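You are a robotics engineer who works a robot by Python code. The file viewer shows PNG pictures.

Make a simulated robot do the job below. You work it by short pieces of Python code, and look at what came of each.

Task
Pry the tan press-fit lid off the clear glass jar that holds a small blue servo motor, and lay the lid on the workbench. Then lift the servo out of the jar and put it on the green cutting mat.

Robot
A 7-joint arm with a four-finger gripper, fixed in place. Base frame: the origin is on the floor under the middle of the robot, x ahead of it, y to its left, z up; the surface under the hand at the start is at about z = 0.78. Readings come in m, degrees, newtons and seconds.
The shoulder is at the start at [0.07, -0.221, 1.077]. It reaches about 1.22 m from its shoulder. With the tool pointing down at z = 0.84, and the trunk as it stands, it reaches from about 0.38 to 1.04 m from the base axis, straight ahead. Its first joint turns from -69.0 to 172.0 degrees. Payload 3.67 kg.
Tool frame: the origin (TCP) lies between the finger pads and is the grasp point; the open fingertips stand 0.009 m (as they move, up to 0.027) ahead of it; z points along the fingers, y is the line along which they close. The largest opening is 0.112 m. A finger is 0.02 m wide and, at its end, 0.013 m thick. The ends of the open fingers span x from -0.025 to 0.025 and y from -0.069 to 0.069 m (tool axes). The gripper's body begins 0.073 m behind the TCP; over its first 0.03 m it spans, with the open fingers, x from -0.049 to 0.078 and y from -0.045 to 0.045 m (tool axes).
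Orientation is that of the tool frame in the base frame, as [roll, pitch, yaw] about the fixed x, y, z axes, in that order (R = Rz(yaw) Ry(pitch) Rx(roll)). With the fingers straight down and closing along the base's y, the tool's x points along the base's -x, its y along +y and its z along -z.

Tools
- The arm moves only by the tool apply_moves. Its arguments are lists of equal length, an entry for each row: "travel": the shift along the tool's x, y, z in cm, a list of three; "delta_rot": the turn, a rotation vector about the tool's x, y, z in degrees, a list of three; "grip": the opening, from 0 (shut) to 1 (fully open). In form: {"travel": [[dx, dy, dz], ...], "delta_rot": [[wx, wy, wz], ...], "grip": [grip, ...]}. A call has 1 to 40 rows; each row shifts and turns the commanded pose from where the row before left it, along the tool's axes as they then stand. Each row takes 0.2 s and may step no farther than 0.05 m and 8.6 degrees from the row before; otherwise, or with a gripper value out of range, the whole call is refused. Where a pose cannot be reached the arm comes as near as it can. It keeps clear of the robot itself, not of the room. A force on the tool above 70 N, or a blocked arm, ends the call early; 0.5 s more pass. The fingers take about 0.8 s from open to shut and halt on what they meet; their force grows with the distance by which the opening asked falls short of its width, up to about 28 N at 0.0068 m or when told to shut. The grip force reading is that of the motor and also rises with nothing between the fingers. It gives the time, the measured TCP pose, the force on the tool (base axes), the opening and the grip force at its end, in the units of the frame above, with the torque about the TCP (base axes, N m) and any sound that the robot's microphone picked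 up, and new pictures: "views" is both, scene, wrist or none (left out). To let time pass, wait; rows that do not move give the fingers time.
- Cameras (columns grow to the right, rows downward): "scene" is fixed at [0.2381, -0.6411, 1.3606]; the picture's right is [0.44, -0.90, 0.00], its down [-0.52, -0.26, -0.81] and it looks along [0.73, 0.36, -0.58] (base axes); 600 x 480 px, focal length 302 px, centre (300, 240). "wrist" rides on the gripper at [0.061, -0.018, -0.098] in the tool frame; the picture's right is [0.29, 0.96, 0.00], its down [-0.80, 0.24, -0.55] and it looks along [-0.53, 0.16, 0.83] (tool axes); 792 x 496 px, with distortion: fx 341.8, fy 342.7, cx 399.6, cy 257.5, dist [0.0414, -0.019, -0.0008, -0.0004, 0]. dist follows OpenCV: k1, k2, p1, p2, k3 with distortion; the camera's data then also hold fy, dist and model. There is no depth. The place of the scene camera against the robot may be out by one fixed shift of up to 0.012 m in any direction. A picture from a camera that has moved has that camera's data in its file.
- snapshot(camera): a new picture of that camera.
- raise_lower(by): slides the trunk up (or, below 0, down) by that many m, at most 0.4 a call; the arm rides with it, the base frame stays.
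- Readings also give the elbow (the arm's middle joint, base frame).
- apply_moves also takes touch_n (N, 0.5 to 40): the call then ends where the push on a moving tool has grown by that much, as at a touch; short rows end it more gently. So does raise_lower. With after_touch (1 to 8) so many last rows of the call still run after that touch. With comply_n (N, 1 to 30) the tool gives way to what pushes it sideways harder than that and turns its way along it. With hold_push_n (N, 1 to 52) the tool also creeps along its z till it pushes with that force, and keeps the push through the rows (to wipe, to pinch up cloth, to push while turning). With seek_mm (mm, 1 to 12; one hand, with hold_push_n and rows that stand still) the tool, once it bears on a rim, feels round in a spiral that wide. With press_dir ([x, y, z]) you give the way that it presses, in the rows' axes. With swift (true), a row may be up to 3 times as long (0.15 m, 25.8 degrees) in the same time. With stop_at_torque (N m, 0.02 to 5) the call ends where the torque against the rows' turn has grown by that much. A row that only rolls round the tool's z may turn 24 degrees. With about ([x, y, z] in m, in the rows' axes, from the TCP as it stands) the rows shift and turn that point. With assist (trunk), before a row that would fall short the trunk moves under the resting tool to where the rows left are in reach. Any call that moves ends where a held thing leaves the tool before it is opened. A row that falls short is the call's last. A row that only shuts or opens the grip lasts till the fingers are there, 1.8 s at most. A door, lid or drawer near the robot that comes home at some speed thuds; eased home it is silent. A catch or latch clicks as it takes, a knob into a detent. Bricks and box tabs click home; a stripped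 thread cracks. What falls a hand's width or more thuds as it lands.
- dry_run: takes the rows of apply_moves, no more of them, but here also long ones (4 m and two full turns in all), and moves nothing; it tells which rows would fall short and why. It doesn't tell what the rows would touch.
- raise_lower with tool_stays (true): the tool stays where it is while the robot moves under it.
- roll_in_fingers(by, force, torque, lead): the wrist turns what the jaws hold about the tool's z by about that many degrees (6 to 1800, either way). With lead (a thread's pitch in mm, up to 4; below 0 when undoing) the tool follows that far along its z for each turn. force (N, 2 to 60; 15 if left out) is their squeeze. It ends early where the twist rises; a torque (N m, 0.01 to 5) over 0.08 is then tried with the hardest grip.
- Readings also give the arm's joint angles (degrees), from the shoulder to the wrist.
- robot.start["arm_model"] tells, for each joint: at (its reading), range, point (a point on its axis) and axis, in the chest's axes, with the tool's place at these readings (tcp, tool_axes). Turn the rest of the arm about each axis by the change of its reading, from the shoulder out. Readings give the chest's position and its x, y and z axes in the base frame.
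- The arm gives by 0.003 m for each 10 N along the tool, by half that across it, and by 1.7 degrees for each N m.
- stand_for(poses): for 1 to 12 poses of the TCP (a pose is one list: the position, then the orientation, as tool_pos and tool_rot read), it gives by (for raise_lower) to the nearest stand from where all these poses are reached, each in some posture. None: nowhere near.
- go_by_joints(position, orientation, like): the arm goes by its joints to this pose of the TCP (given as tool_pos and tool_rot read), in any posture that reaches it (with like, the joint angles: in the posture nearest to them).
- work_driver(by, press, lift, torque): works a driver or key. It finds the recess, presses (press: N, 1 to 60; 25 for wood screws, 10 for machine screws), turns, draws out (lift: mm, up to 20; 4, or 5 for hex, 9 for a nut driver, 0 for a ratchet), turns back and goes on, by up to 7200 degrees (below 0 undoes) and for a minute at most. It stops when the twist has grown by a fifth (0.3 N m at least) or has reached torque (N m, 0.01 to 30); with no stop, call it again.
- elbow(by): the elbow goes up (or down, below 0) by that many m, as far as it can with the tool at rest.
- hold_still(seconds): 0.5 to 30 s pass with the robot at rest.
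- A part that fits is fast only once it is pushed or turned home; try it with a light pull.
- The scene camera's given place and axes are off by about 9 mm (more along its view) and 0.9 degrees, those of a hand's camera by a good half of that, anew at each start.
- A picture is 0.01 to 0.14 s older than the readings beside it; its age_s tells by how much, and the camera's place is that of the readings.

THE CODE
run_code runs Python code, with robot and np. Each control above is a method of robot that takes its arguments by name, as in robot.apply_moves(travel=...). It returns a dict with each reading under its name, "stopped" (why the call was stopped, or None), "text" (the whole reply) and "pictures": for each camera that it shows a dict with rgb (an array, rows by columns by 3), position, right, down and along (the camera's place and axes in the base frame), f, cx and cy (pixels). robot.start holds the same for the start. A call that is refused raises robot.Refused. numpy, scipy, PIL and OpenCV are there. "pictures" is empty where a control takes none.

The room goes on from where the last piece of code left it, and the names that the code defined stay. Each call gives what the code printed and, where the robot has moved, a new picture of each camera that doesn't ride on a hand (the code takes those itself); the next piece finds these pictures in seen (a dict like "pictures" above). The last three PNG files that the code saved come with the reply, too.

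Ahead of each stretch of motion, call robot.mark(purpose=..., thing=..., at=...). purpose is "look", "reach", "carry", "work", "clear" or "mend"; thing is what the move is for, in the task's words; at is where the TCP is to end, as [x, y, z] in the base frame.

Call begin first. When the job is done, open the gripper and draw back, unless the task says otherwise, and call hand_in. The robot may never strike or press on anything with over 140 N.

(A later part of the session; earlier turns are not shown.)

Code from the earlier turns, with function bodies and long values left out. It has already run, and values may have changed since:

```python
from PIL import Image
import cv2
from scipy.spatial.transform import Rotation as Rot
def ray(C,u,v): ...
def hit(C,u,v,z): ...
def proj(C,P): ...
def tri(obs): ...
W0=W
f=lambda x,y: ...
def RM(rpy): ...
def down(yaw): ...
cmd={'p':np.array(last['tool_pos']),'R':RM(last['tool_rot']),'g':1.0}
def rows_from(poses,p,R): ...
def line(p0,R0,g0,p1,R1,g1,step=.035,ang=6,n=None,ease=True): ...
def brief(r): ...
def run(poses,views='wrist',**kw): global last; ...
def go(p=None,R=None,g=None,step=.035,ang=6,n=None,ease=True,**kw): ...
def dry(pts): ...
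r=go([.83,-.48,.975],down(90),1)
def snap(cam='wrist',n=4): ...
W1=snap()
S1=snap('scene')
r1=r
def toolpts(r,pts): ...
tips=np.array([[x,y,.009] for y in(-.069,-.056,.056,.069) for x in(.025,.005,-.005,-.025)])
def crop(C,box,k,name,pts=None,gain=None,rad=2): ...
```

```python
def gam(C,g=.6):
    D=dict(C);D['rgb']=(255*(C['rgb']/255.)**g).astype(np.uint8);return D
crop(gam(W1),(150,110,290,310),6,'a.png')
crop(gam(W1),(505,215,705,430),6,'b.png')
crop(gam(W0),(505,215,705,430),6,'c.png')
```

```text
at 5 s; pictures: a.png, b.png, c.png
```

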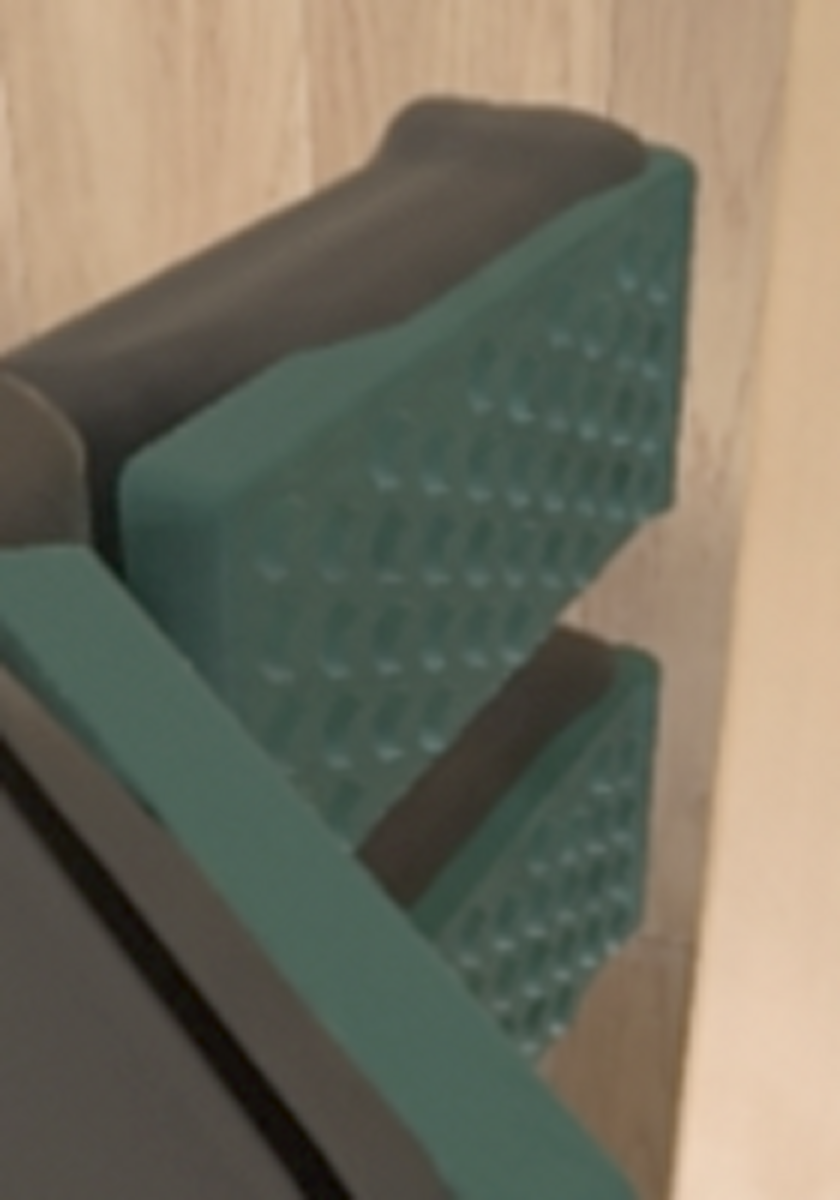

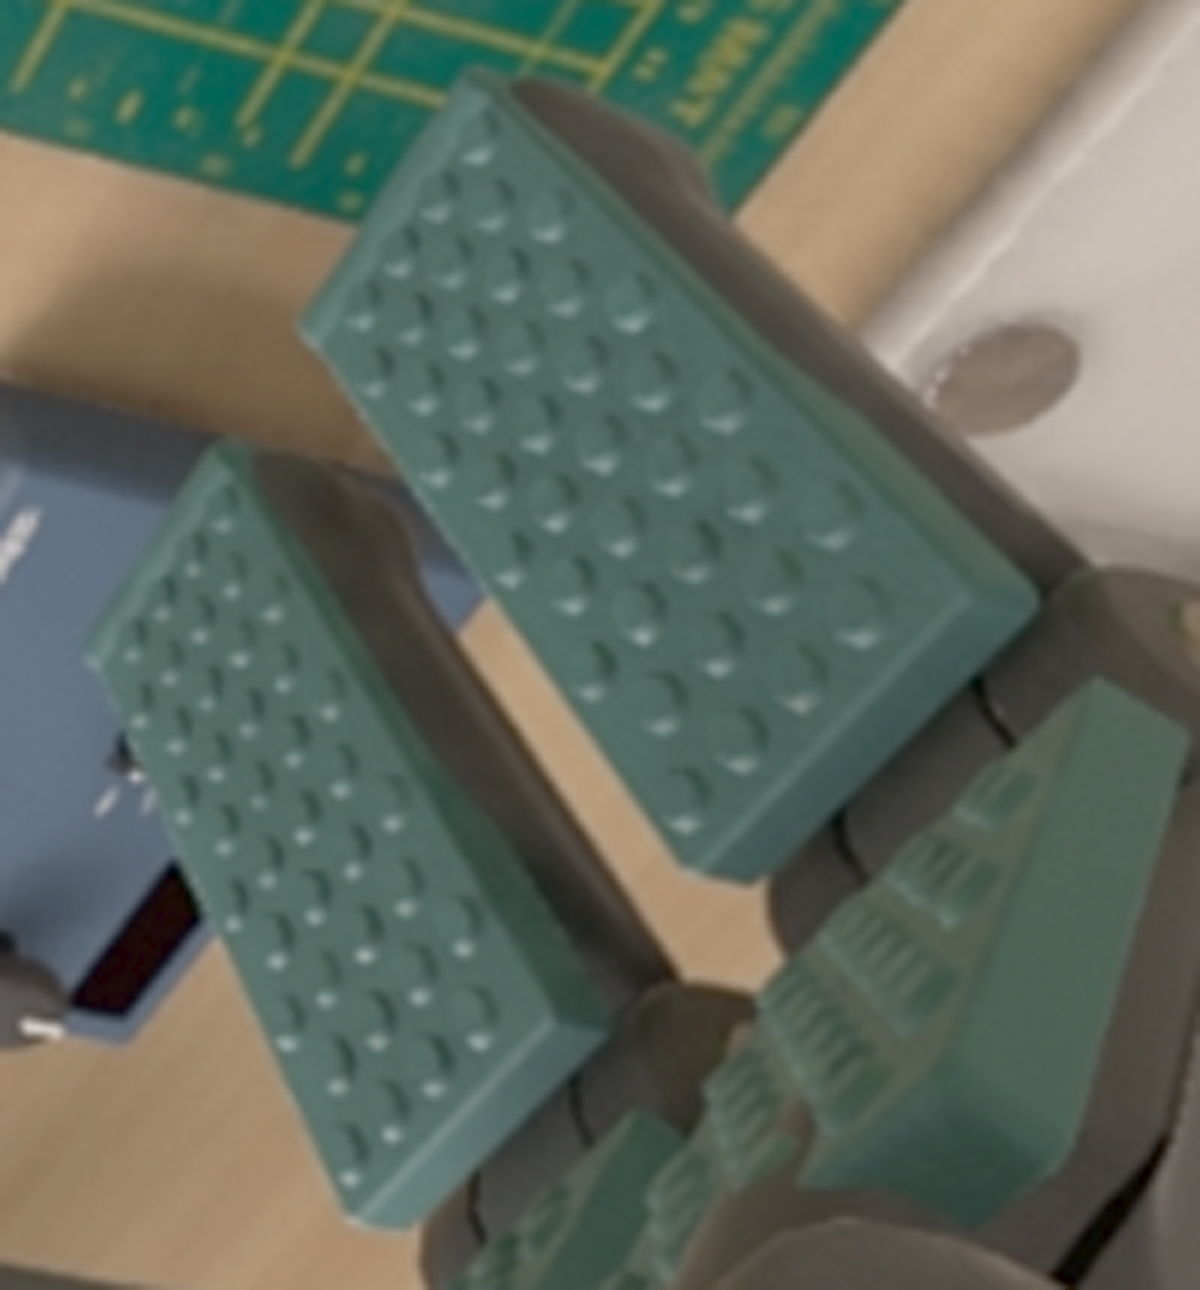

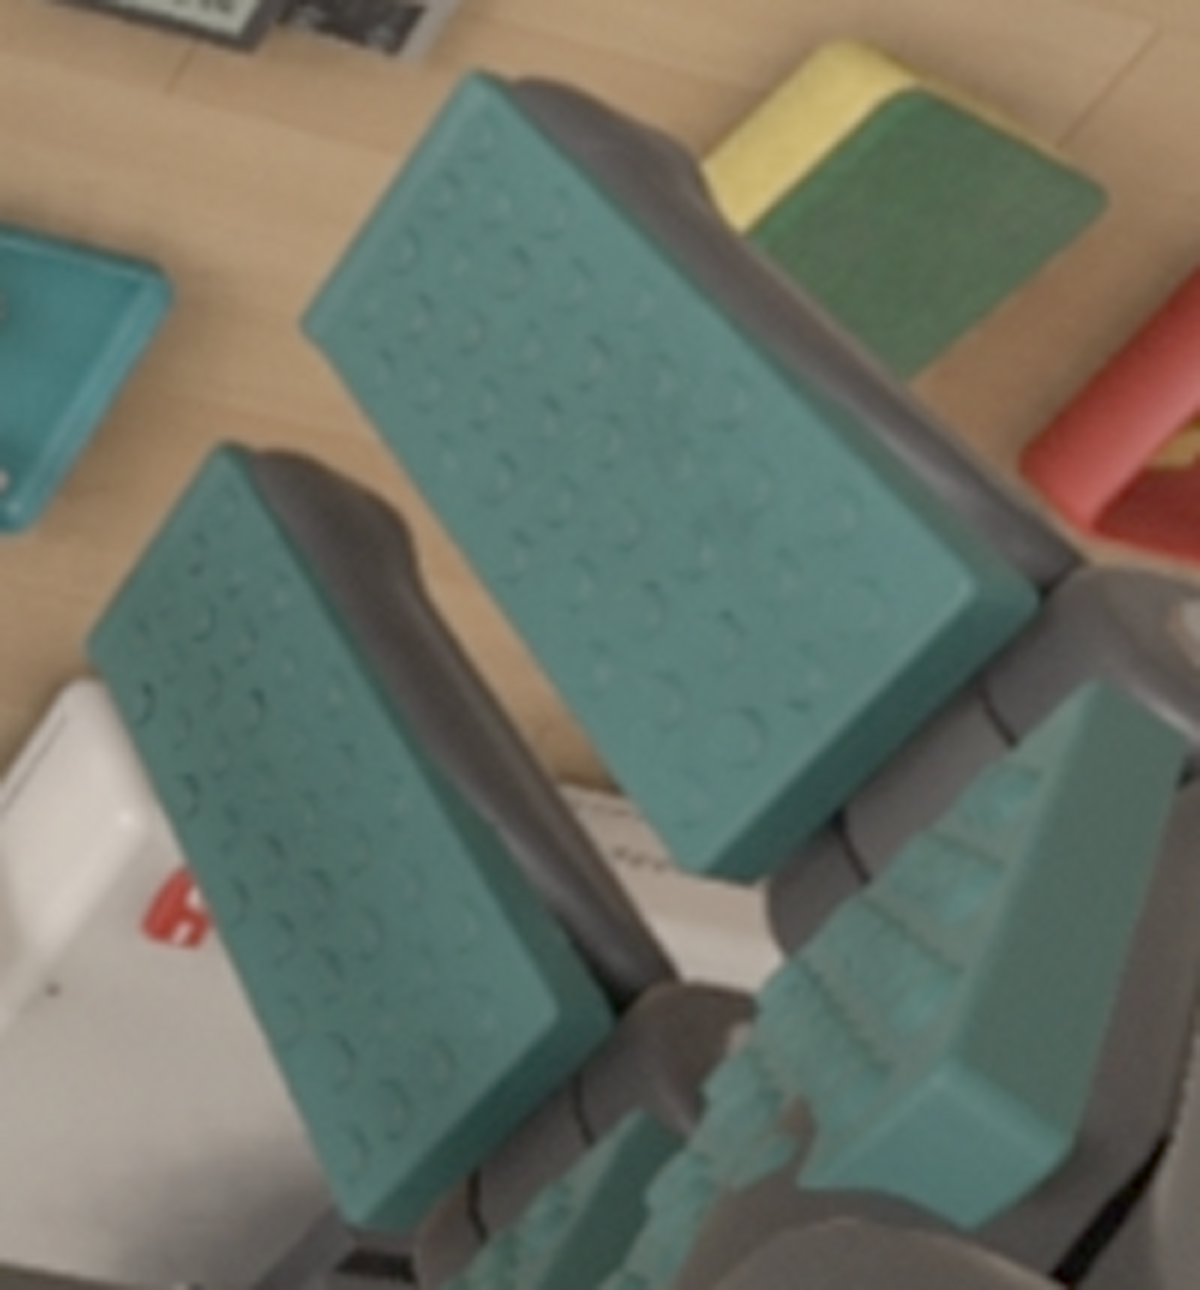

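```python
from scipy.optimize import least_squares
def un(box,k,pts): return np.array([(box[0]+x/k-.5,box[1]+y/k-.5) for x,y in pts])
La=un((150,110),6,[(697,160),(675,508),(661,660),(644,922),(222,510)])
Rb=un((505,215),6,[(472,66),(298,325),(222,440),(84,646),(970,588),(692,868),(556,1016),(352,1222)])
Rt=RM(r1['tool_rot']);pt=np.array(r1['tool_pos'])
Ct={k:W1[k] for k in('f','fy','cx','cy','dist')}
Ct['position']=Rt.inv().apply(W1['position']-pt)
for k in('right','down','along'):Ct[k]=Rt.inv().apply(W1[k])
def adj(C,x):
    D=dict(C);D['position']=C['position']+x[:3];Q=Rot.from_rotvec(x[3:6])
    for k in('right','down','along'):D[k]=Q.apply(C[k])
    return D
def fres(x):
    C=adj(Ct,x);xo,xi,zt,zb,yw=x[6:11]
    PL=[[xo,-yw,zt],[xi,-yw,zt],[-xi,-yw,zt],[-xo,-yw,zt],[xo,-yw,zb]]
    PR=[[a,yw,z] for z in(zt,zb) for a in(xo,xi,-xi,-xo)]
    return np.r_[(proj(C,np.array(PL))-La).ravel()/.7,(proj(C,np.array(PR))-Rb).ravel()/.7,x[:3]/.004,x[3:6]/.007,(xo-.025)/.0007,(xi-.005)/.0007,(zt-.009)/.0005,(yw-.056)/.0005]
o=least_squares(fres,np.r_[np.zeros(6),.025,.005,.009,-.028,.056]);xw=o.x
print(xw[:3],np.degrees(xw[3:6]),xw[6:],o.fun.round(1))
def wcal(W,r):
    C=adj(Ct,xw);R=RM(r['tool_rot']);D=dict(W);D['position']=R.apply(C['position'])+np.array(r['tool_pos'])
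    for k in('right','down','along'):D[k]=R.apply(C[k])
    return D
W1c=wcal(W1,r1);W0c=wcal(W0,robot.start)
lidtop=un((300,210),7,[(141,850),(175,965),(270,1050),(400,1098),(520,1108),(660,1085),(780,1015),(845,930),(862,860),(820,745),(700,648),(500,598),(330,622),(200,715)])
jarbot=un((300,210),7,[(535,98),(430,117),(360,165),(640,113),(730,170),(790,255),(310,240)])
def circ(C,uv,z):
    P=np.array([hit(C,u,v,z)[:2] for u,v in uv])
    o=least_squares(lambda x:np.linalg.norm(P-x[:2],axis=1)-x[2],np.r_[P.mean(0),.04]);return o.x,round(o.fun.std(),4)
for z in(.87,.88,.89):print(z,circ(W1c,lidtop,z),circ(W1,lidtop,z))
print(circ(W1c,jarbot,.78))
sv=un((300,210),7,[(527,276),(606,292),(545,430)])
print([hit(W1c,*p,.785) for p in sv[:2]],hit(W1c,*sv[2],.815))
```

```text
[ 0.0002 -0.005  -0.0017] [0.0341 0.4796 0.9363] [ 0.0243  0.0052  0.009  -0.0364  0.0561] [-2.1  1.1 -1.9 -1.7 -1.  -0.  -1.1 -1.   3.6  0.1 -0.5 -0.6  1.4 -1.9
  0.6 -0.3  2.4 -1.5 -0.2 -2.2 -1.8  2.8 -0.3  0.4 -0.5  3.6  0.  -1.2
 -0.4  0.1  1.2  2.3 -1.   0.3  0.1  0.1]
0.87 (array([ 0.8405, -0.6275,  0.0425]), np.float64(0.0005)) (array([ 0.849 , -0.629 ,  0.0427]), np.float64(0.0005))
0.88 (array([ 0.8388, -0.6174,  0.0404]), np.float64(0.0005)) (array([ 0.8472, -0.6187,  0.0406]), np.float64(0.0005))
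0.89 (array([ 0.8371, -0.6073,  0.0384]), np.float64(0.0005)) (array([ 0.8453, -0.6085,  0.0385]), np.float64(0.0005))
(array([ 0.8367, -0.6069,  0.0366]), np.float64(0.0002))
[array([ 0.8312, -0.5973,  0.785 ]), array([ 0.8427, -0.5968,  0.785 ])] [ 0.8366 -0.6016  0.815 ]
at 5 s; pictures: none, as the robot has not moved
```

```python
r2=go([.841,-.606,.93],down(90),1,step=.025)
W2=snap();S2=snap('scene')
crop(W2,(0,0,792,496),2,'w.png');crop(S2,(340,160,480,320),7,'sc.png')
```

```text
{'stopped': None, 'time_s': 6.6, 'tool_pos': [0.8402, -0.6079, 0.9303], 'tool_rot': [-180.0, -0.2, 90.2], 'ft_force': [0.1, 0.1, -0.2], 'wrist_torque': [0.05, -0.02, 0.01], 'width': 0.112, 'gripper_force': 0.1} []
at 7 s; pictures: scene, w.png, sc.png
```

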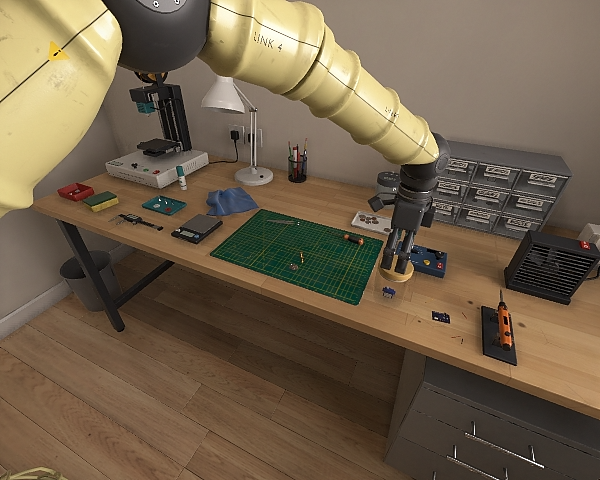

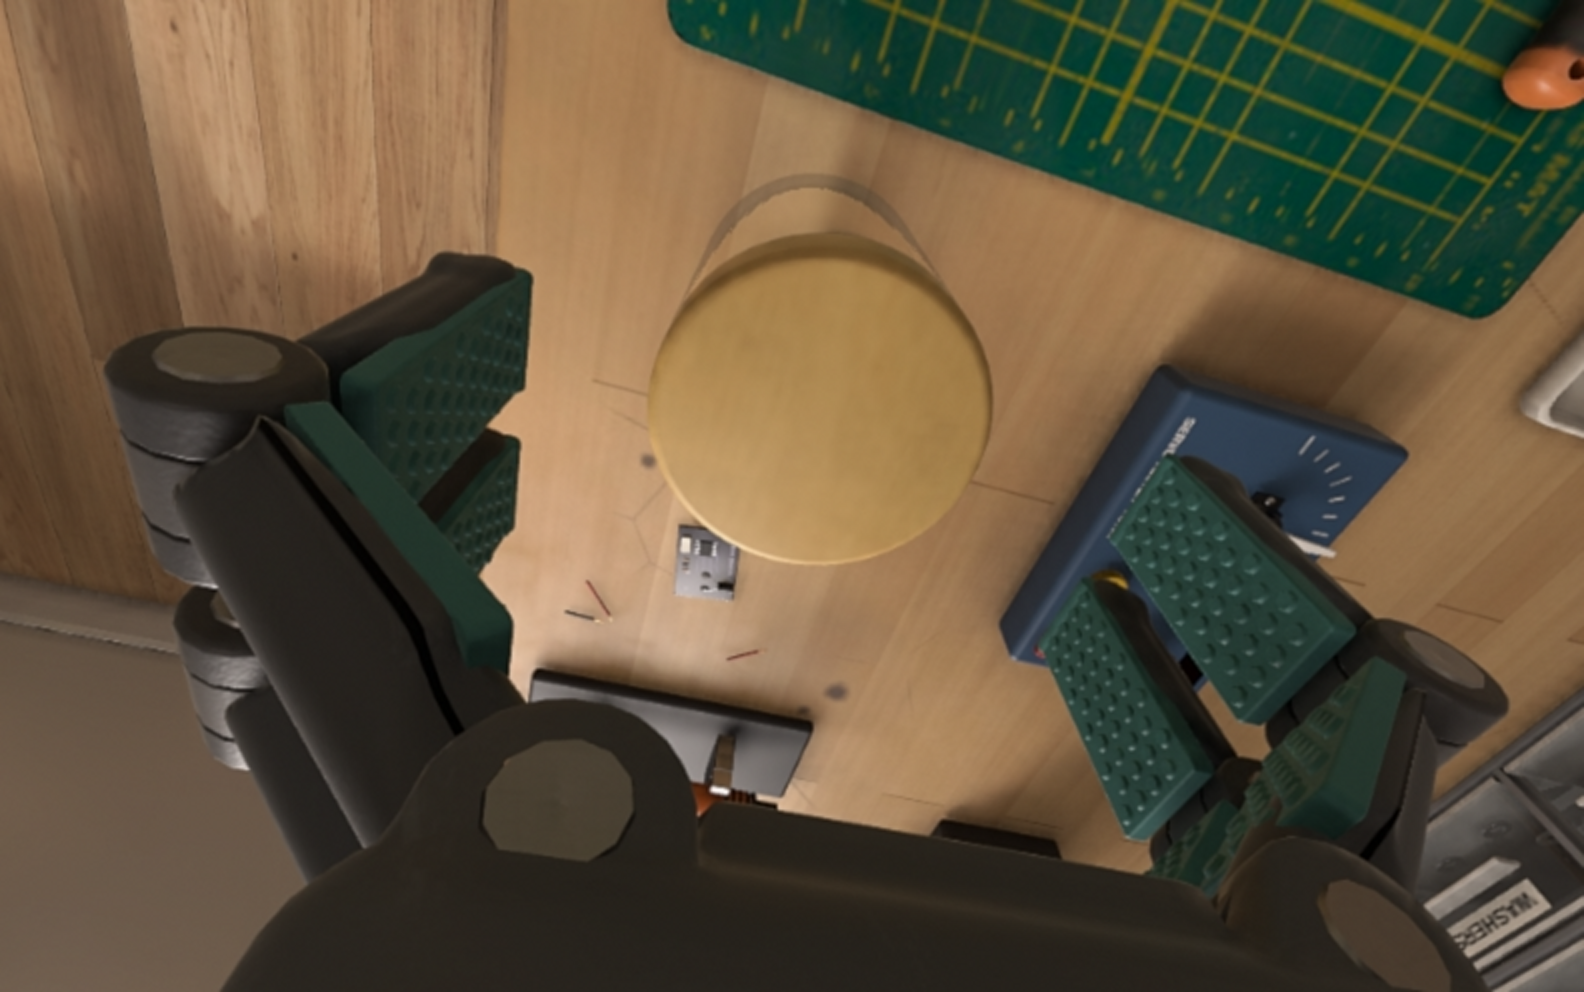

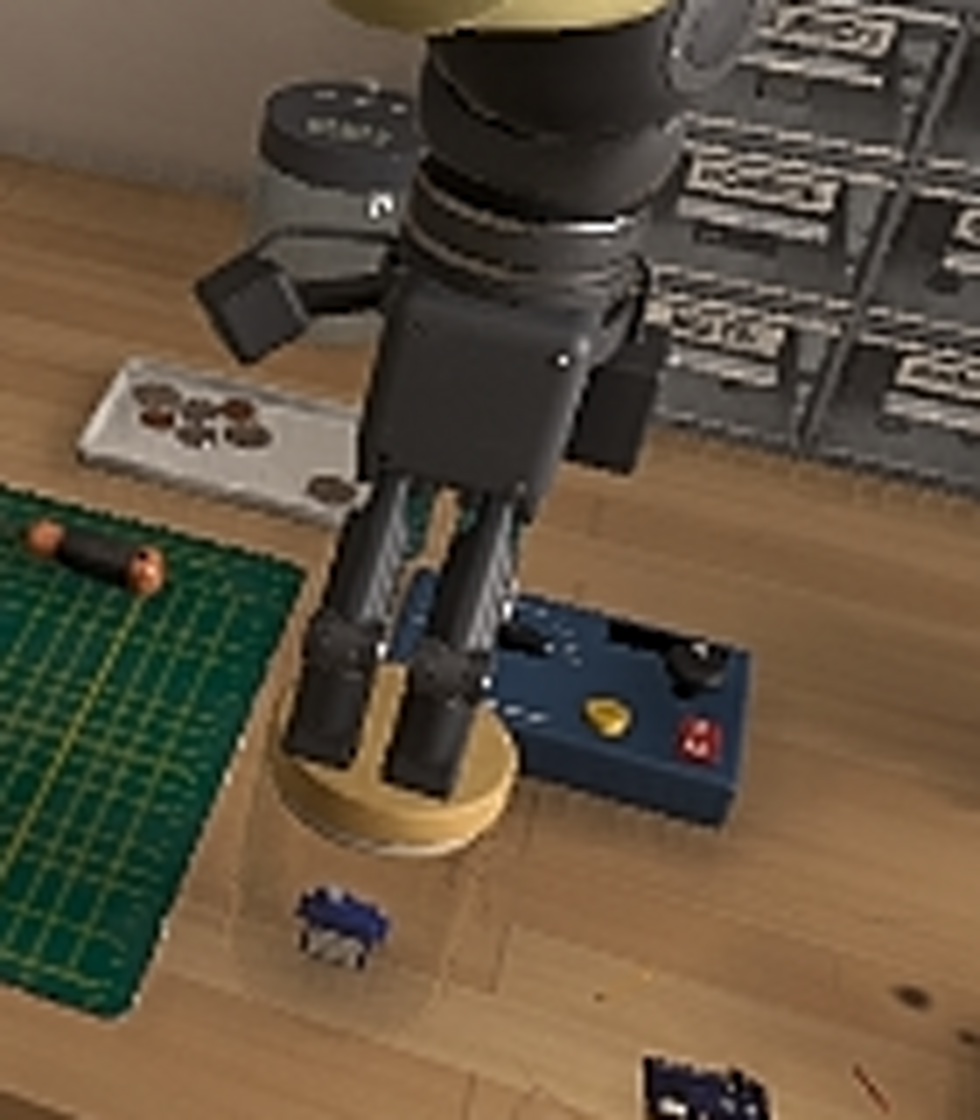

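```python
def ortho(C,z,x0=.70,x1=1.1,y0=-.86,y1=-.40,res=.0005):
    xs=np.arange(x0,x1,res);ys=np.arange(y1,y0,-res)
    X,Y=np.meshgrid(xs,ys);uv=proj(C,np.c_[X.ravel(),Y.ravel(),np.full(X.size,z)]).reshape(X.shape+(2,)).astype(np.float32)
    return cv2.remap(C['rgb'],uv[...,0],uv[...,1],cv2.INTER_CUBIC),xs,ys
W2c=wcal(W2,r2)
def match(Ca,Cb,pts,z,h=.012,s=.008,res=.0004):
    out=[]
    for x,y in pts:
        A,_,_=ortho(Ca,z,x-h,x+h+1e-6,y-h-1e-6,y+h,res);B,_,_=ortho(Cb,z,x-h-s,x+h+s+1e-6,y-h-s-1e-6,y+h+s,res)
        hp=lambda I:(lambda g:cv2.GaussianBlur(g,(0,0),1.2)-cv2.GaussianBlur(g,(0,0),8))(I.astype(np.float32).mean(2))
        M=cv2.matchTemplate(hp(B),hp(A),cv2.TM_CCOEFF_NORMED);j,i=np.unravel_index(M.argmax(),M.shape)
        if not(0<i<M.shape[1]-1 and 0<j<M.shape[0]-1) or M.max()<.7: continue
        sub=lambda a,b,c:.5*(a-c)/(a-2*b+c)
        di=i+sub(*M[j,i-1:i+2])-s/res;dj=j+sub(*M[j-1:j+2,i])-s/res
        out.append((proj(Ca,[x,y,z])[0],proj(Cb,[x+di*res,y-dj*res,z])[0],M.max(),di*res,-dj*res))
    return out
matp=[hit(W2c,u/2,v/2,.782)[:2] for u,v in[(820,45),(910,70),(1020,100),(1110,135),(1200,170),(1320,220),(1440,240),(1480,285),(1160,50),(1290,60),(1400,110),(1510,190)]]
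tabp=[hit(W2c,u/2,v/2,.78)[:2] for u,v in[(836,692),(742,656),(1050,501),(595,381)]]
m1=match(W2c,W1c,matp,.782);m2=match(W2c,W1c,tabp,.78,h=.01)
for m in m1+m2:print(m)
A,_,_=ortho(W1c,.78);B,_,_=ortho(W2c,.78);Image.fromarray(np.hstack([A,B])).save('o.png')
crop(W2,(310,75,510,295),6,'a.png')
```

```text
(array([410.0225,  22.539 ]), array([377.0818, 190.8284]), np.float32(0.7648553), np.float64(-0.003009980297088623), np.float64(0.0011893102347850801))
(array([455.0272,  35.0366]), array([407.2175, 196.6425]), np.float32(0.71641326), np.float64(-0.0031203983306884765), np.float64(0.0016977367162704469))
(array([510.0324,  50.0336]), array([444.1169, 204.4768]), np.float32(0.88142186), np.float64(-0.0034088815569877627), np.float64(0.0015862818762660028))
(array([555.0358,  67.5307]), array([475.1173, 213.7088]), np.float32(0.88677096), np.float64(-0.003631318372488022), np.float64(0.0015724901527166368))
(array([600.0388,  85.0277]), array([506.6397, 223.0865]), np.float32(0.83371556), np.float64(-0.0038611844778060913), np.float64(0.00161161572560668))
(array([660.0416, 110.0233]), array([549.7117, 236.8362]), np.float32(0.8164783), np.float64(-0.00417657881975174), np.float64(0.0016009088901802898))
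(array([580.0421,  25.0316]), array([488.1152, 192.1679]), np.float32(0.78282446), np.float64(-0.0035876893281936648), np.float64(0.0011256596684455873))
(array([645.0482,  30.0287]), array([531.1917, 194.5107]), np.float32(0.9541814), np.float64(-0.003874273204803467), np.float64(0.0012571347653865814))
(array([700.0503,  55.0254]), array([570.49  , 207.2284]), np.float32(0.95905024), np.float64(-0.00419332035779953), np.float64(0.0013729207396507264))
(array([755.0492,  95.0207]), array([613.3603, 228.3325]), np.float32(0.77627337), np.float64(-0.004513529312610626), np.float64(0.0015873391628265382))
(array([418.0046, 346.0103]), array([394.495 , 383.3635]), np.float32(0.97899204), np.float64(-0.0038306422591209413), np.float64(0.004165402173995972))
(array([371.0022, 328.0157]), array([357.8395, 370.8888]), np.float32(0.85299987), np.float64(-0.0032015409539453686), np.float64(0.003944100564718247))
(array([525.0185, 250.5166]), array([469.9539, 318.9427]), np.float32(0.8490452), np.float64(-0.0032844166457653046), np.float64(0.0030965561628341675))
(array([297.5013, 190.5345]), array([302.342 , 281.9382]), np.float32(0.9212912), np.float64(-0.0026902364611625673), np.float64(0.0028797500491142274))
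at 7 s; pictures: o.png, a.png
```

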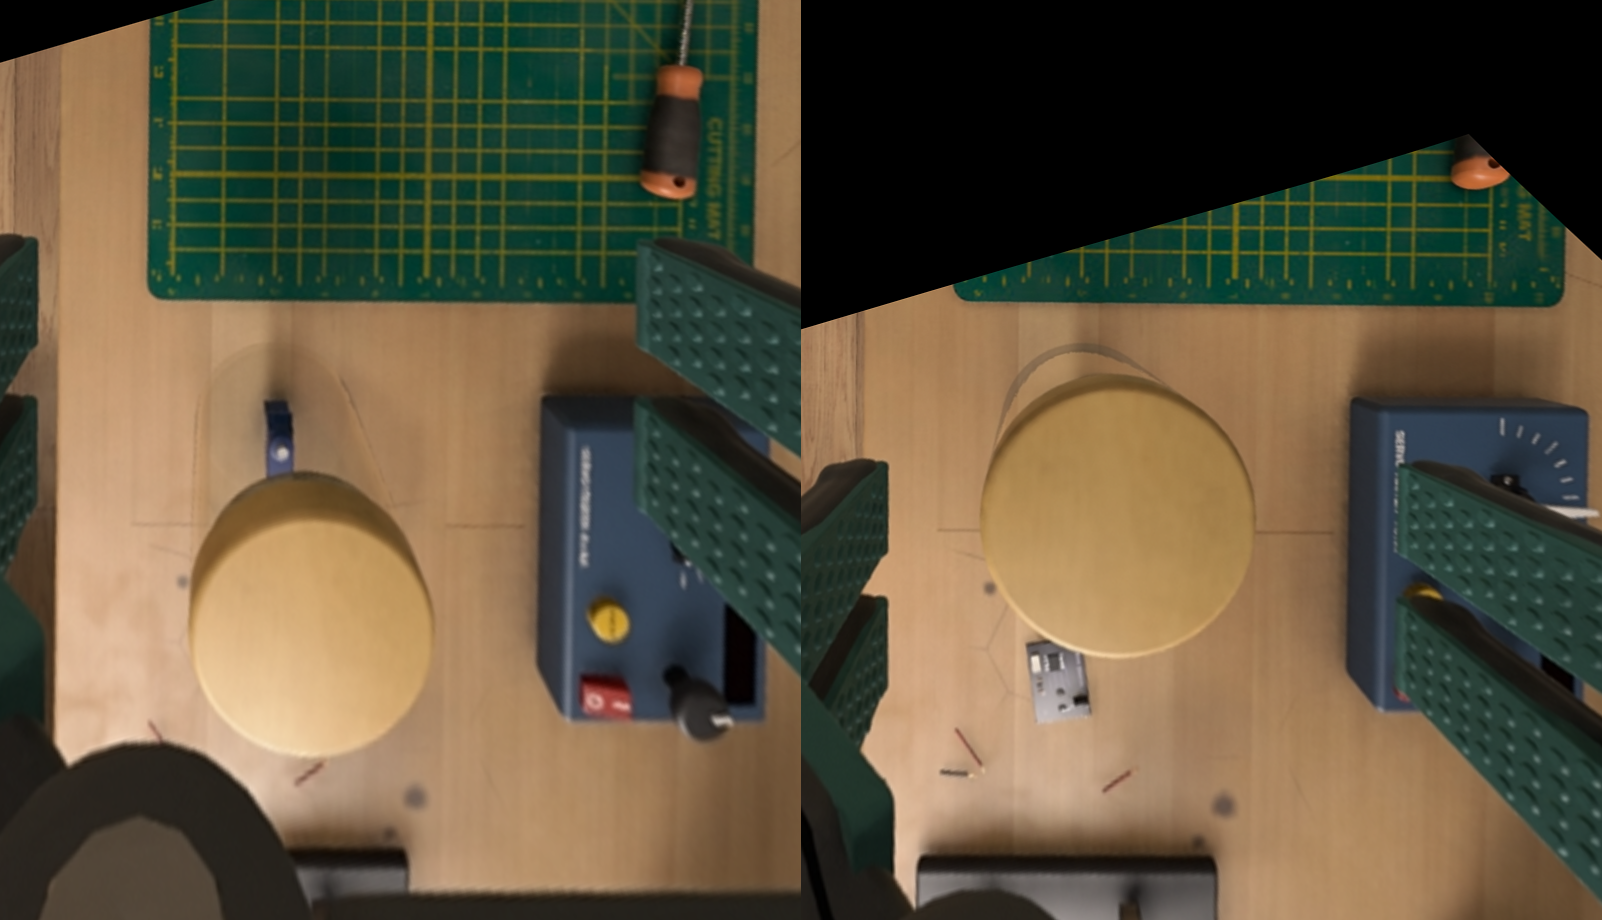

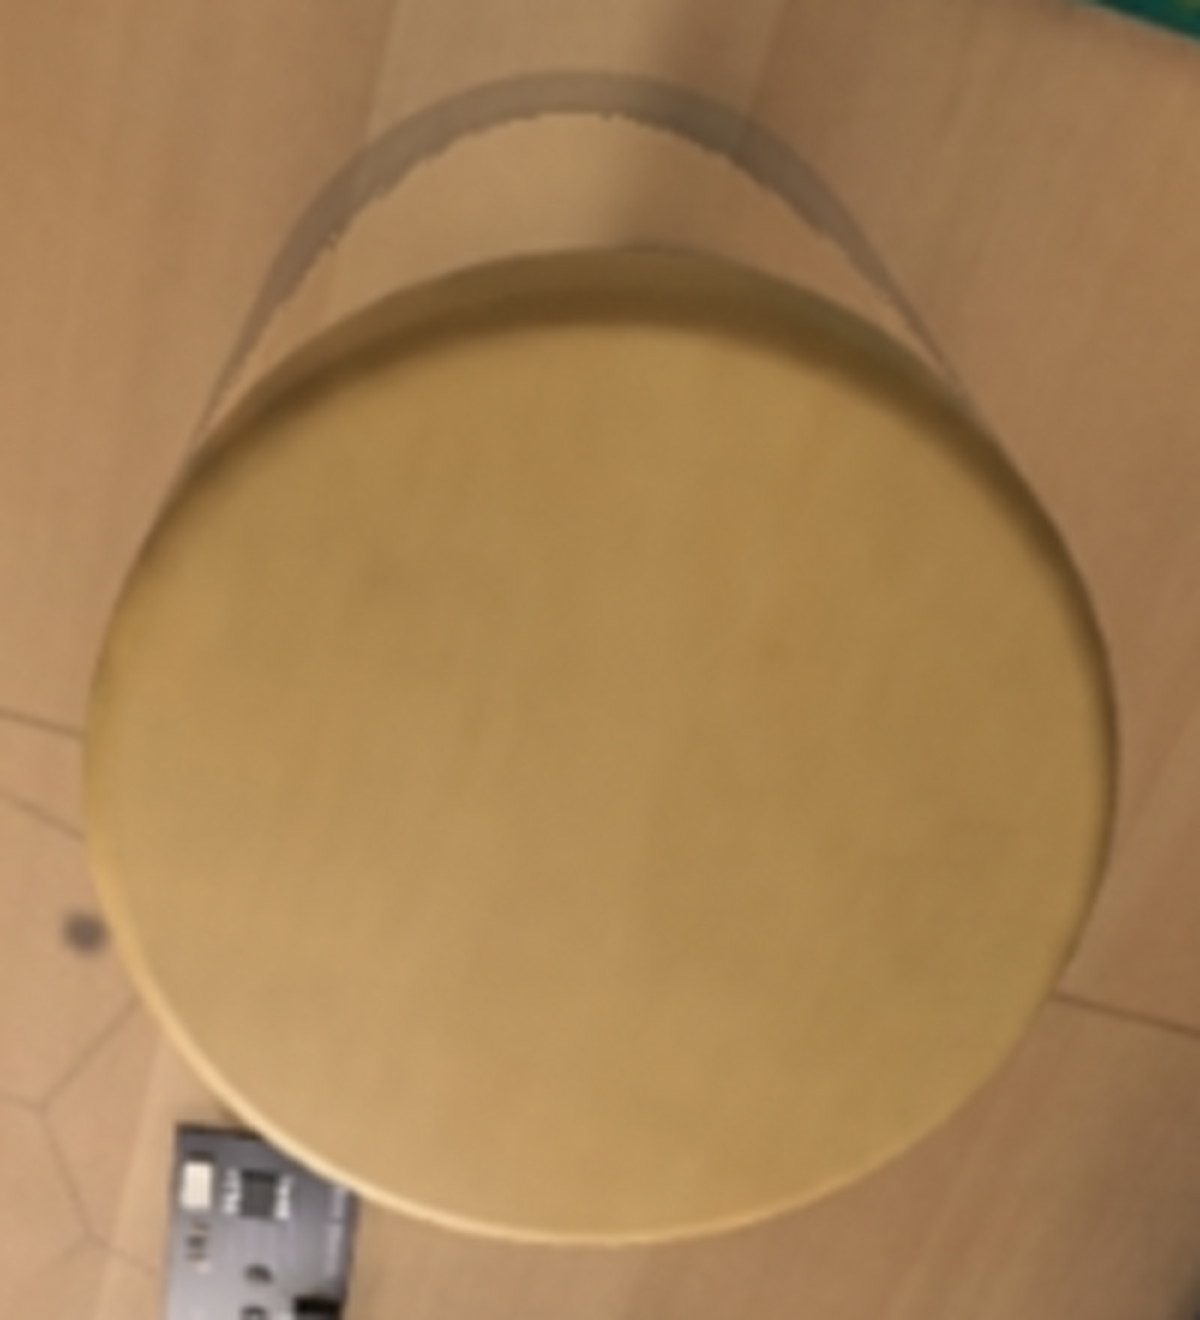

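```python
lid2=un((310,75),6,[(84,770),(104,905),(178,1062),(270,1150),(355,1197),(600,1246),(800,1208),(950,1120),(1053,995),(1119,770),(1095,620)])
lid2low=un((310,75),6,[(400,290),(500,260),(620,246),(750,263),(860,315)])
jar2=un((310,75),6,[(570,70),(450,93),(360,150),(700,92),(800,157)])
lid1=un((300,210),7,[(141,850),(175,965),(270,1050),(400,1098),(520,1108),(660,1085),(780,1015),(845,930),(862,860)])
def refine(C,uv,h=3):
    c=uv.mean(0) if False else None
    return uv
def snapedge(C,uv,cen,h=2.5):
    I=cv2.GaussianBlur(C['rgb'].astype(np.float32),(0,0),.6);out=[]
    for p in uv:
        n=(p-cen)/np.linalg.norm(p-cen);ts=np.linspace(-h,h,51);q=(p+ts[:,None]*n).astype(np.float32)
        v=cv2.remap(I,q[None,:,0],q[None,:,1],cv2.INTER_CUBIC)[0];g=np.linalg.norm(v[6:]-v[:-6],axis=1);out.append(q[3+g.argmax()])
    return np.array(out)
def jres(x,verbose=False):
    global xw
    xw=x;C=adj(Ct,x);xo,xi,zt,zb,yw,yb,xob,xib=x[6:14];ztab,jx,jy,zl,rl,rj=x[14:20]
    PL=[[xo,-yw,zt],[xi,-yw,zt],[-xi,-yw,zt],[-xo,-yw,zt],[xob,-yb,zb]]
    PR=[[a,yw,zt] for a in(xo,xi,-xi,-xo)]+[[a,yb,zb] for a in(xob,xib,-xib,-xob)]
    A=wcal(W1,r1);B=adj(wcal(W2,r2),x[20:26])
    R=[(proj(C,np.array(PL))-La).ravel()/.8,(proj(C,np.array(PR))-Rb).ravel()/.8,x[:3]/.003,x[3:6]/.005,[(xo-.025)/.001,(xi-.005)/.001,(zt-.009)/.0005,(yw-.056)/.0007,(yb-.056)/.002,(ztab-.78)/.003],x[20:23]/.0005,x[23:26]/.0015]
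    R.append(np.ravel([proj(A,hit(B,*m[0],ztab+.002))[0]-m[1] for m in m1])/.4)
    R.append(np.ravel([proj(A,hit(B,*m[0],ztab))[0]-m[1] for m in m2])/.4)
    for Cc,uv,z,rr in((A,lid1,zl,rl),(B,lid2,zl,rl),(A,jarbot,ztab+.001,rj),(B,jar2,ztab+.001,rj)):
        R.append([(np.linalg.norm(hit(Cc,*p,z)[:2]-[jx,jy])-rr)/.0005 for p in uv])
    if verbose:
        for q in R:print(np.round(q,1))
    return np.concatenate(R)
o=least_squares(jres,np.r_[np.zeros(6),.025,.005,.009,-.036,.056,.056,.025,.005,.78,.84,-.607,.89,.038,.0366,np.zeros(6)]);jres(o.x,True);xw=o.x
sd=np.sqrt(np.diag(np.linalg.inv(o.jac.T@o.jac)))
print(xw[:3],np.degrees(xw[3:6]),xw[6:14],'\n',xw[14:20],sd[14:20])
W1c=wcal(W1,r1);W2c=wcal(W2,r2)
low1=un((300,210),7,[(520,497),(400,515),(640,522),(520,483)])
for Cc,uv in((W1c,low1),(W2c,lid2low)):
    for z in(.865,.87,.875,.88):print(z,[round(np.linalg.norm(hit(Cc,*p,z)[:2]-xw[15:17]),4) for p in uv])
print([hit(W1c,*p,xw[14]+.004) for p in sv[:2]],hit(W1c,*sv[2],xw[14]+.034))
```

```text
[ 0.1 -0.3 -0.4 -0.3  0.2 -0.3 -0.4  0.2  0.4 -0.4]
[ 0.1  0.5 -0.2  0.3 -0.6  0.2 -0.4 -0.3  0.4  0.5  0.4  0.7 -0.7 -0.3
  0.2 -0.6]
[ 0.5 -2.2 -0.1]
[-1.4 -1.2  1.5]
[-0.3 -0.  -0.1 -0.4  0.7 -0.4]
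[-1.9  0.3 -0.6]
[-0.4  0.8 -0.2]
[ 0.7  0.   0.   1.   0.1  0.6  0.2  0.3  0.2  0.1  0.3 -0.4  0.1 -0.1
 -0.1  0.2 -0.1  0.1 -0.3 -0.1]
[ 0.8 -0.1  0.1 -0.2 -0.9 -0.4  0.3  0.5]
[-0.6  0.9  0.9 -0.  -0.9 -0.8 -1.3 -0.1  1. ]
[-0.8 -1.   0.7  1.   0.6  0.1  0.5  0.6 -0.2 -0.3 -0.4]
[-0.7 -0.1 -1.2 -0.  -1.  -0.4 -1.6]
[0.2 1.  1.4 0.9 1.5]
[ 0.0016 -0.0066 -0.0002] [-0.4125 -0.3388  0.4241] [ 0.0247  0.005   0.009  -0.0349  0.0557  0.0575  0.0242  0.0056] 
 [ 0.7787  0.8391 -0.6108  0.8894  0.0391  0.0375] [0.0015 0.0005 0.0011 0.0014 0.0003 0.0004]
0.865 [np.float64(0.0334), np.float64(0.0328), np.float64(0.0335), np.float64(0.0353)]
0.87 [np.float64(0.0372), np.float64(0.0363), np.float64(0.0371), np.float64(0.0391)]
0.875 [np.float64(0.0411), np.float64(0.0399), np.float64(0.0408), np.float64(0.043)]
0.88 [np.float64(0.045), np.float64(0.0435), np.float64(0.0445), np.float64(0.0468)]
0.865 [np.float64(0.0362), np.float64(0.0361), np.float64(0.0366), np.float64(0.0375), np.float64(0.0381)]
0.87 [np.float64(0.0371), np.float64(0.0371), np.float64(0.0376), np.float64(0.0383), np.float64(0.0386)]
0.875 [np.float64(0.038), np.float64(0.0381), np.float64(0.0386), np.float64(0.0392), np.float64(0.0392)]
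0.88 [np.float64(0.039), np.float64(0.0392), np.float64(0.0396), np.float64(0.04), np.float64(0.0399)]
[array([ 0.8338, -0.6021,  0.7827]), array([ 0.8455, -0.6016,  0.7827])] [ 0.8391 -0.6063  0.8127]
at 7 s; pictures: none, as the robot has not moved
```

```python
Cc=adj(Ct,xw)
def hitx(C,u,v,x):
    d=ray(C,u,v);return C['position']+d*(x-C['position'][0])/d[0]
for x in(.025,.026,.027):
    print('knuckle',x,hitx(Cc,217/2,357/2,x),hitx(Cc,1444/2,659/2,x),'edge',hitx(Cc,106/2,365/2,x),hitx(Cc,327/2,372/2,x),hitx(Cc,1507/2,700/2,x))
for x in(.028,.03,.032,.034):
    print('pivot',x,hitx(Cc,558/2,800/2,x),hitx(Cc,1385/2,935/2,x))
for x in(.025,.023,.021):
  print('back of tip',x,[hitx(Cc,*p,x) for p in un((150,110),6,[(410,102),(380,155),(20,352),(560,105)])])
```

```text
knuckle 0.025 [ 0.025  -0.0697 -0.0375] [ 0.025   0.0712 -0.0375] edge [ 0.025  -0.0747 -0.0431] [ 0.025  -0.0615 -0.0353] [ 0.025   0.0751 -0.0432]
knuckle 0.026 [ 0.026  -0.0685 -0.0391] [ 0.026   0.0687 -0.0391] edge [ 0.026  -0.0734 -0.0445] [ 0.026  -0.0605 -0.037 ] [ 0.026   0.0725 -0.0446]
knuckle 0.027 [ 0.027  -0.0673 -0.0407] [ 0.027   0.0662 -0.0408] edge [ 0.027  -0.0721 -0.046 ] [ 0.027  -0.0595 -0.0386] [ 0.027   0.0699 -0.0461]
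pivot 0.028 [ 0.028  -0.0277 -0.0776] [ 0.028   0.0256 -0.0774]
pivot 0.03 [ 0.03   -0.0276 -0.0789] [ 0.03    0.0228 -0.0787]
pivot 0.032 [ 0.032  -0.0274 -0.0801] [ 0.032   0.0199 -0.0799]
pivot 0.034 [ 0.034  -0.0273 -0.0814] [ 0.034   0.0171 -0.0812]
back of tip 0.025 [array([ 0.025 , -0.0677,  0.0045]), array([ 0.025 , -0.0659, -0.003 ]), array([ 0.025 , -0.0666, -0.0294]), array([ 0.025 , -0.0628,  0.0101])]
back of tip 0.023 [array([ 0.023, -0.07 ,  0.01 ]), array([ 0.023 , -0.0681,  0.002 ]), array([ 0.023 , -0.0687, -0.0257]), array([ 0.023 , -0.0648,  0.0158])]
back of tip 0.021 [array([ 0.021 , -0.0722,  0.0154]), array([ 0.021 , -0.0702,  0.0071]), array([ 0.021 , -0.0709, -0.022 ]), array([ 0.021 , -0.0668,  0.0215])]
at 7 s; pictures: none, as the robot has not moved
```

```python
def tipz(w): return .009-.0375+np.sqrt(.0556**2-(w/2+.0126-.0275)**2)
print(tipz(.078))
robot.mark(purpose='reach',thing='tan press-fit lid',at=[.839,-.611,.897])
pg=np.array([.8399,-.6091,.897])
P=line(cmd['p'],cmd['R'],1,pg,down(90),.85,n=4)+[(pg,down(90),.76),(pg,down(90),.68),(pg,down(90),.6),(pg,down(90),.6),(pg,down(90),.6)]
r3=run(P)
W3=wcal(snap(),r3);S3=snap('scene')
crop(W3,(0,0,792,496),2,'w.png');crop(S3,(350,220,450,320),10,'sc.png')
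```

```text
0.021605388931730682
{'stopped': None, 'time_s': 9.2, 'tool_pos': [0.8399, -0.61, 0.8969], 'tool_rot': [179.8, 0.1, 89.9], 'ft_force': [1.9, -0.5, 2.6], 'wrist_torque': [-0.02, -0.02, 0.0], 'width': 0.0778, 'gripper_force': 26.4} []
at 9 s; pictures: scene, w.png, sc.png
```

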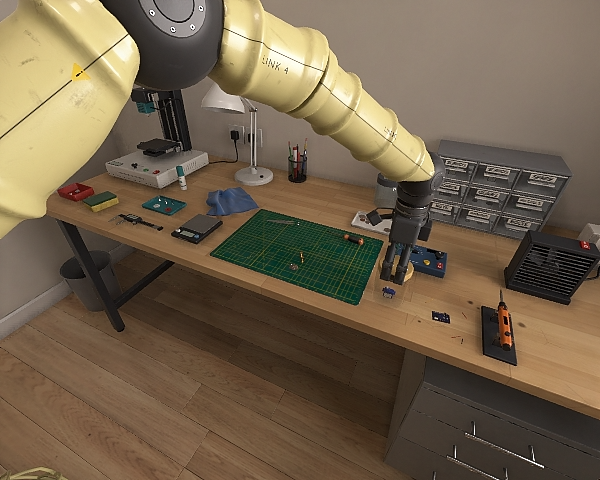

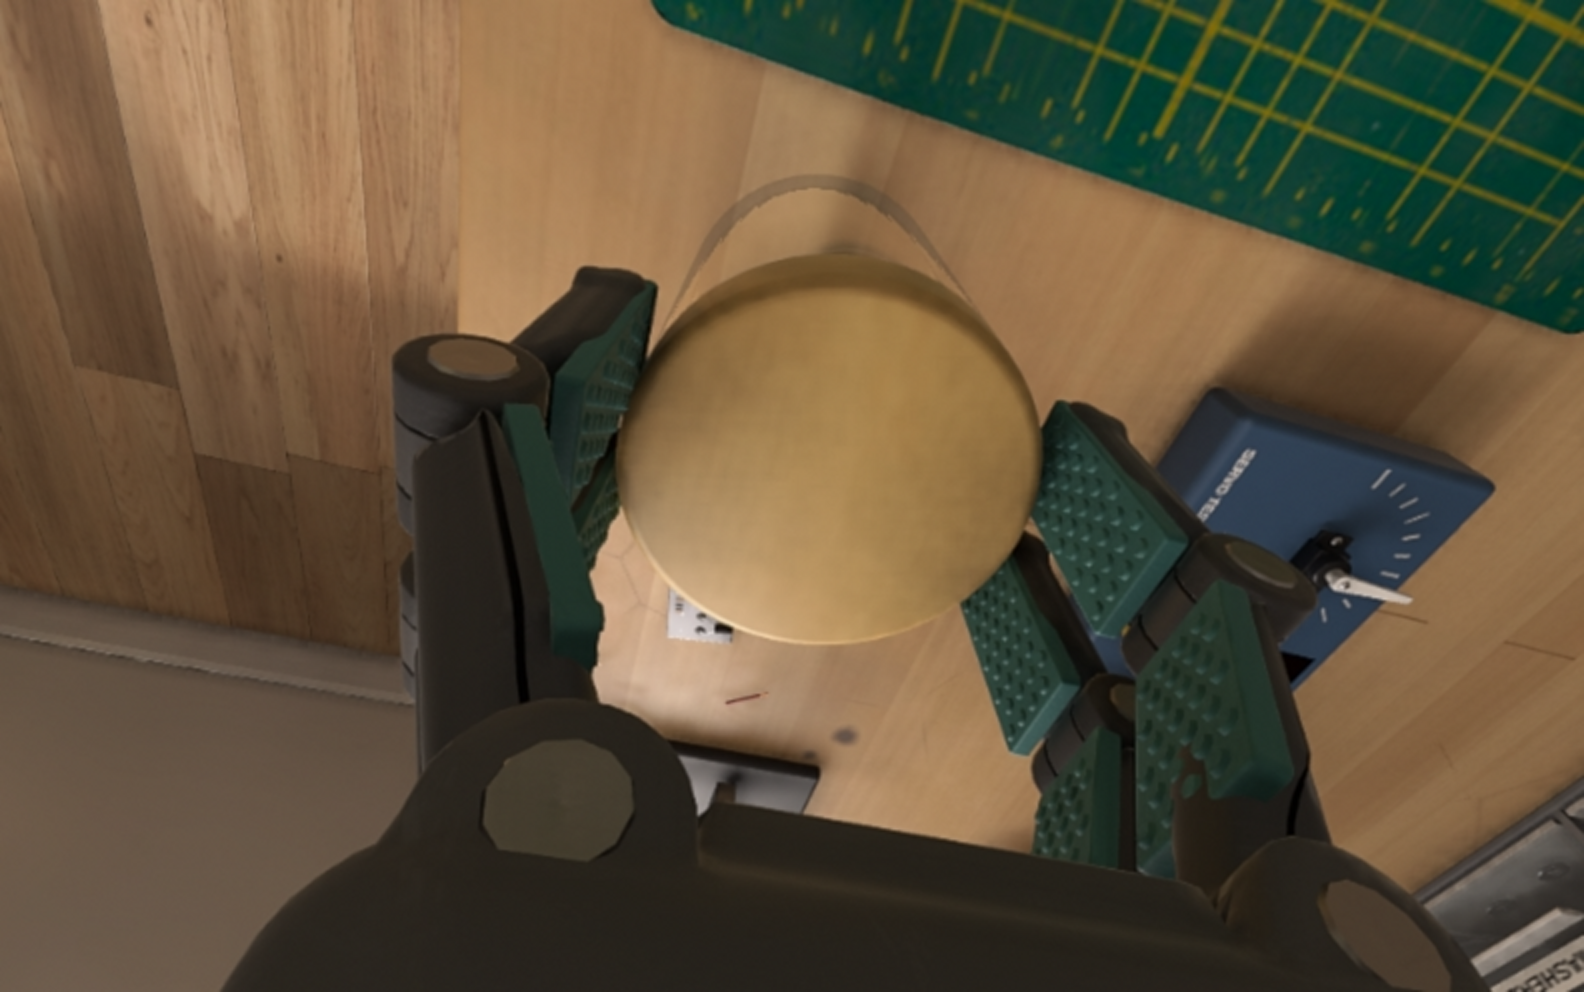

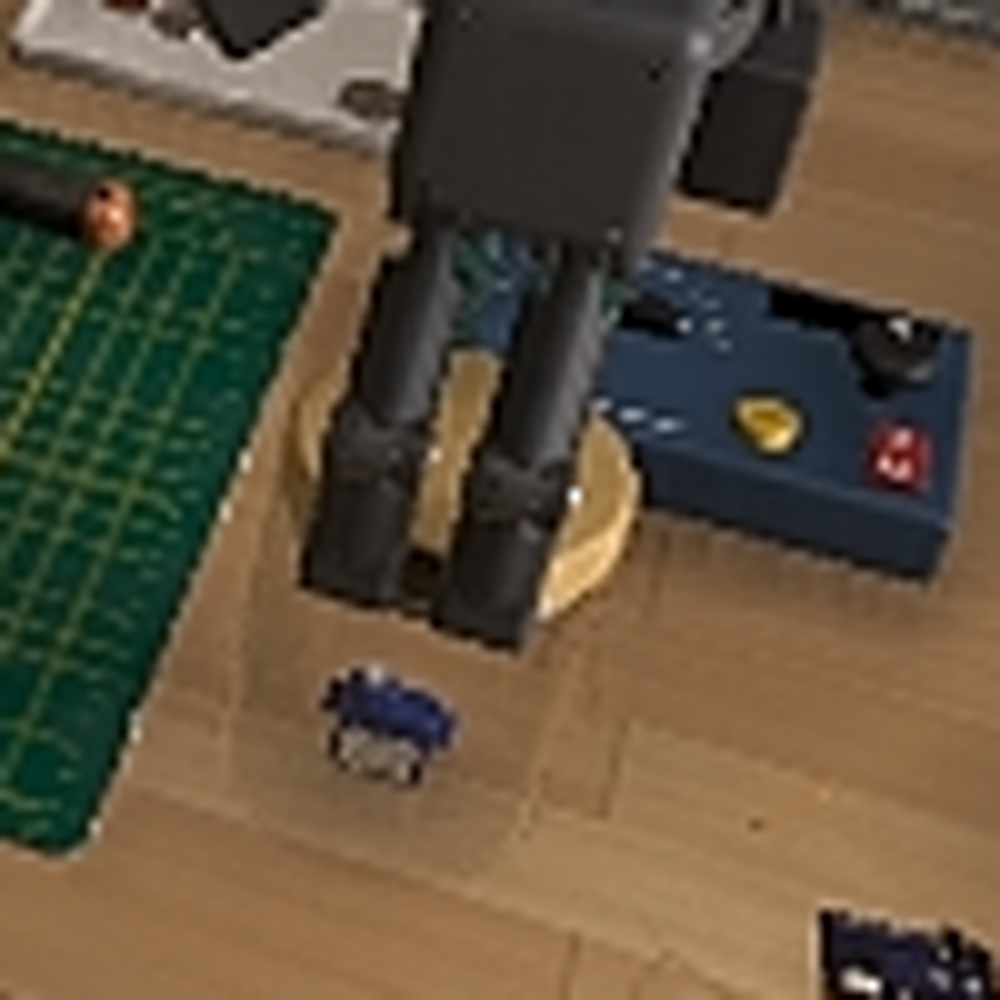

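```python
def about(p,R,piv,rv):
    Q=Rot.from_rotvec(np.radians(rv));return np.array(piv)+Q.apply(p-np.array(piv)),Q*R
p0,R0=cmd['p'].copy(),cmd['R']
piv=np.array([.8005,-.6095,.874])
P=[]
for i in range(1,7):
    p,R=about(p0,R0,piv,[0,-.5*i,0]);P.append((p+[0,0,.0004*i],R,.6))
robot.mark(purpose='work',thing='tan press-fit lid',at=P[-1][0].tolist())
r4=run(P+[P[-1]]*2)
print(r4['text'])
W4=wcal(snap(),r4);S4=snap('scene')
crop(W4,(0,0,792,496),2,'w.png');crop(S4,(350,220,450,320),10,'sc.png')
```

```text
{'stopped': None, 'time_s': 11.7, 'tool_pos': [0.8367, -0.6083, 0.901], 'tool_rot': [177.0, 0.1, 90.0], 'ft_force': [0.5, 0.3, -0.4], 'wrist_torque': [0.02, 0.01, 0.02], 'width': 0.0778, 'gripper_force': 26.0} ['heard: pop']
time_s: 11.7
tool_pos: [0.8367, -0.6083, 0.901]
tool_rot: [177.0, 0.1, 90.0]
ft_force: [0.5, 0.3, -0.4]
mean force: [-0.18, -0.05, -0.18]
wrist_torque: [0.02, 0.01, 0.02]
width: 0.0778
gripper_force: 26.0
joint angles: [129.1, 16.2, -24.4, 72.6, 13.1, -53.2, 55.0]
elbow: [0.4752, -0.3813, 1.3643]
joints allow a turn about the tool's z of: [140.0, -270.0]
trunk travel left (down, up): [-0.525, 0.315]
chest position: [-0.0001, -0.0009, 1.0779]
chest axes: [[1.0, 0.0, -0.0002], [0.0, 1.0, 0.0005], [0.0002, -0.0005, 1.0]]
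heard: pop
at 12 s; pictures: scene, w.png, sc.png
```

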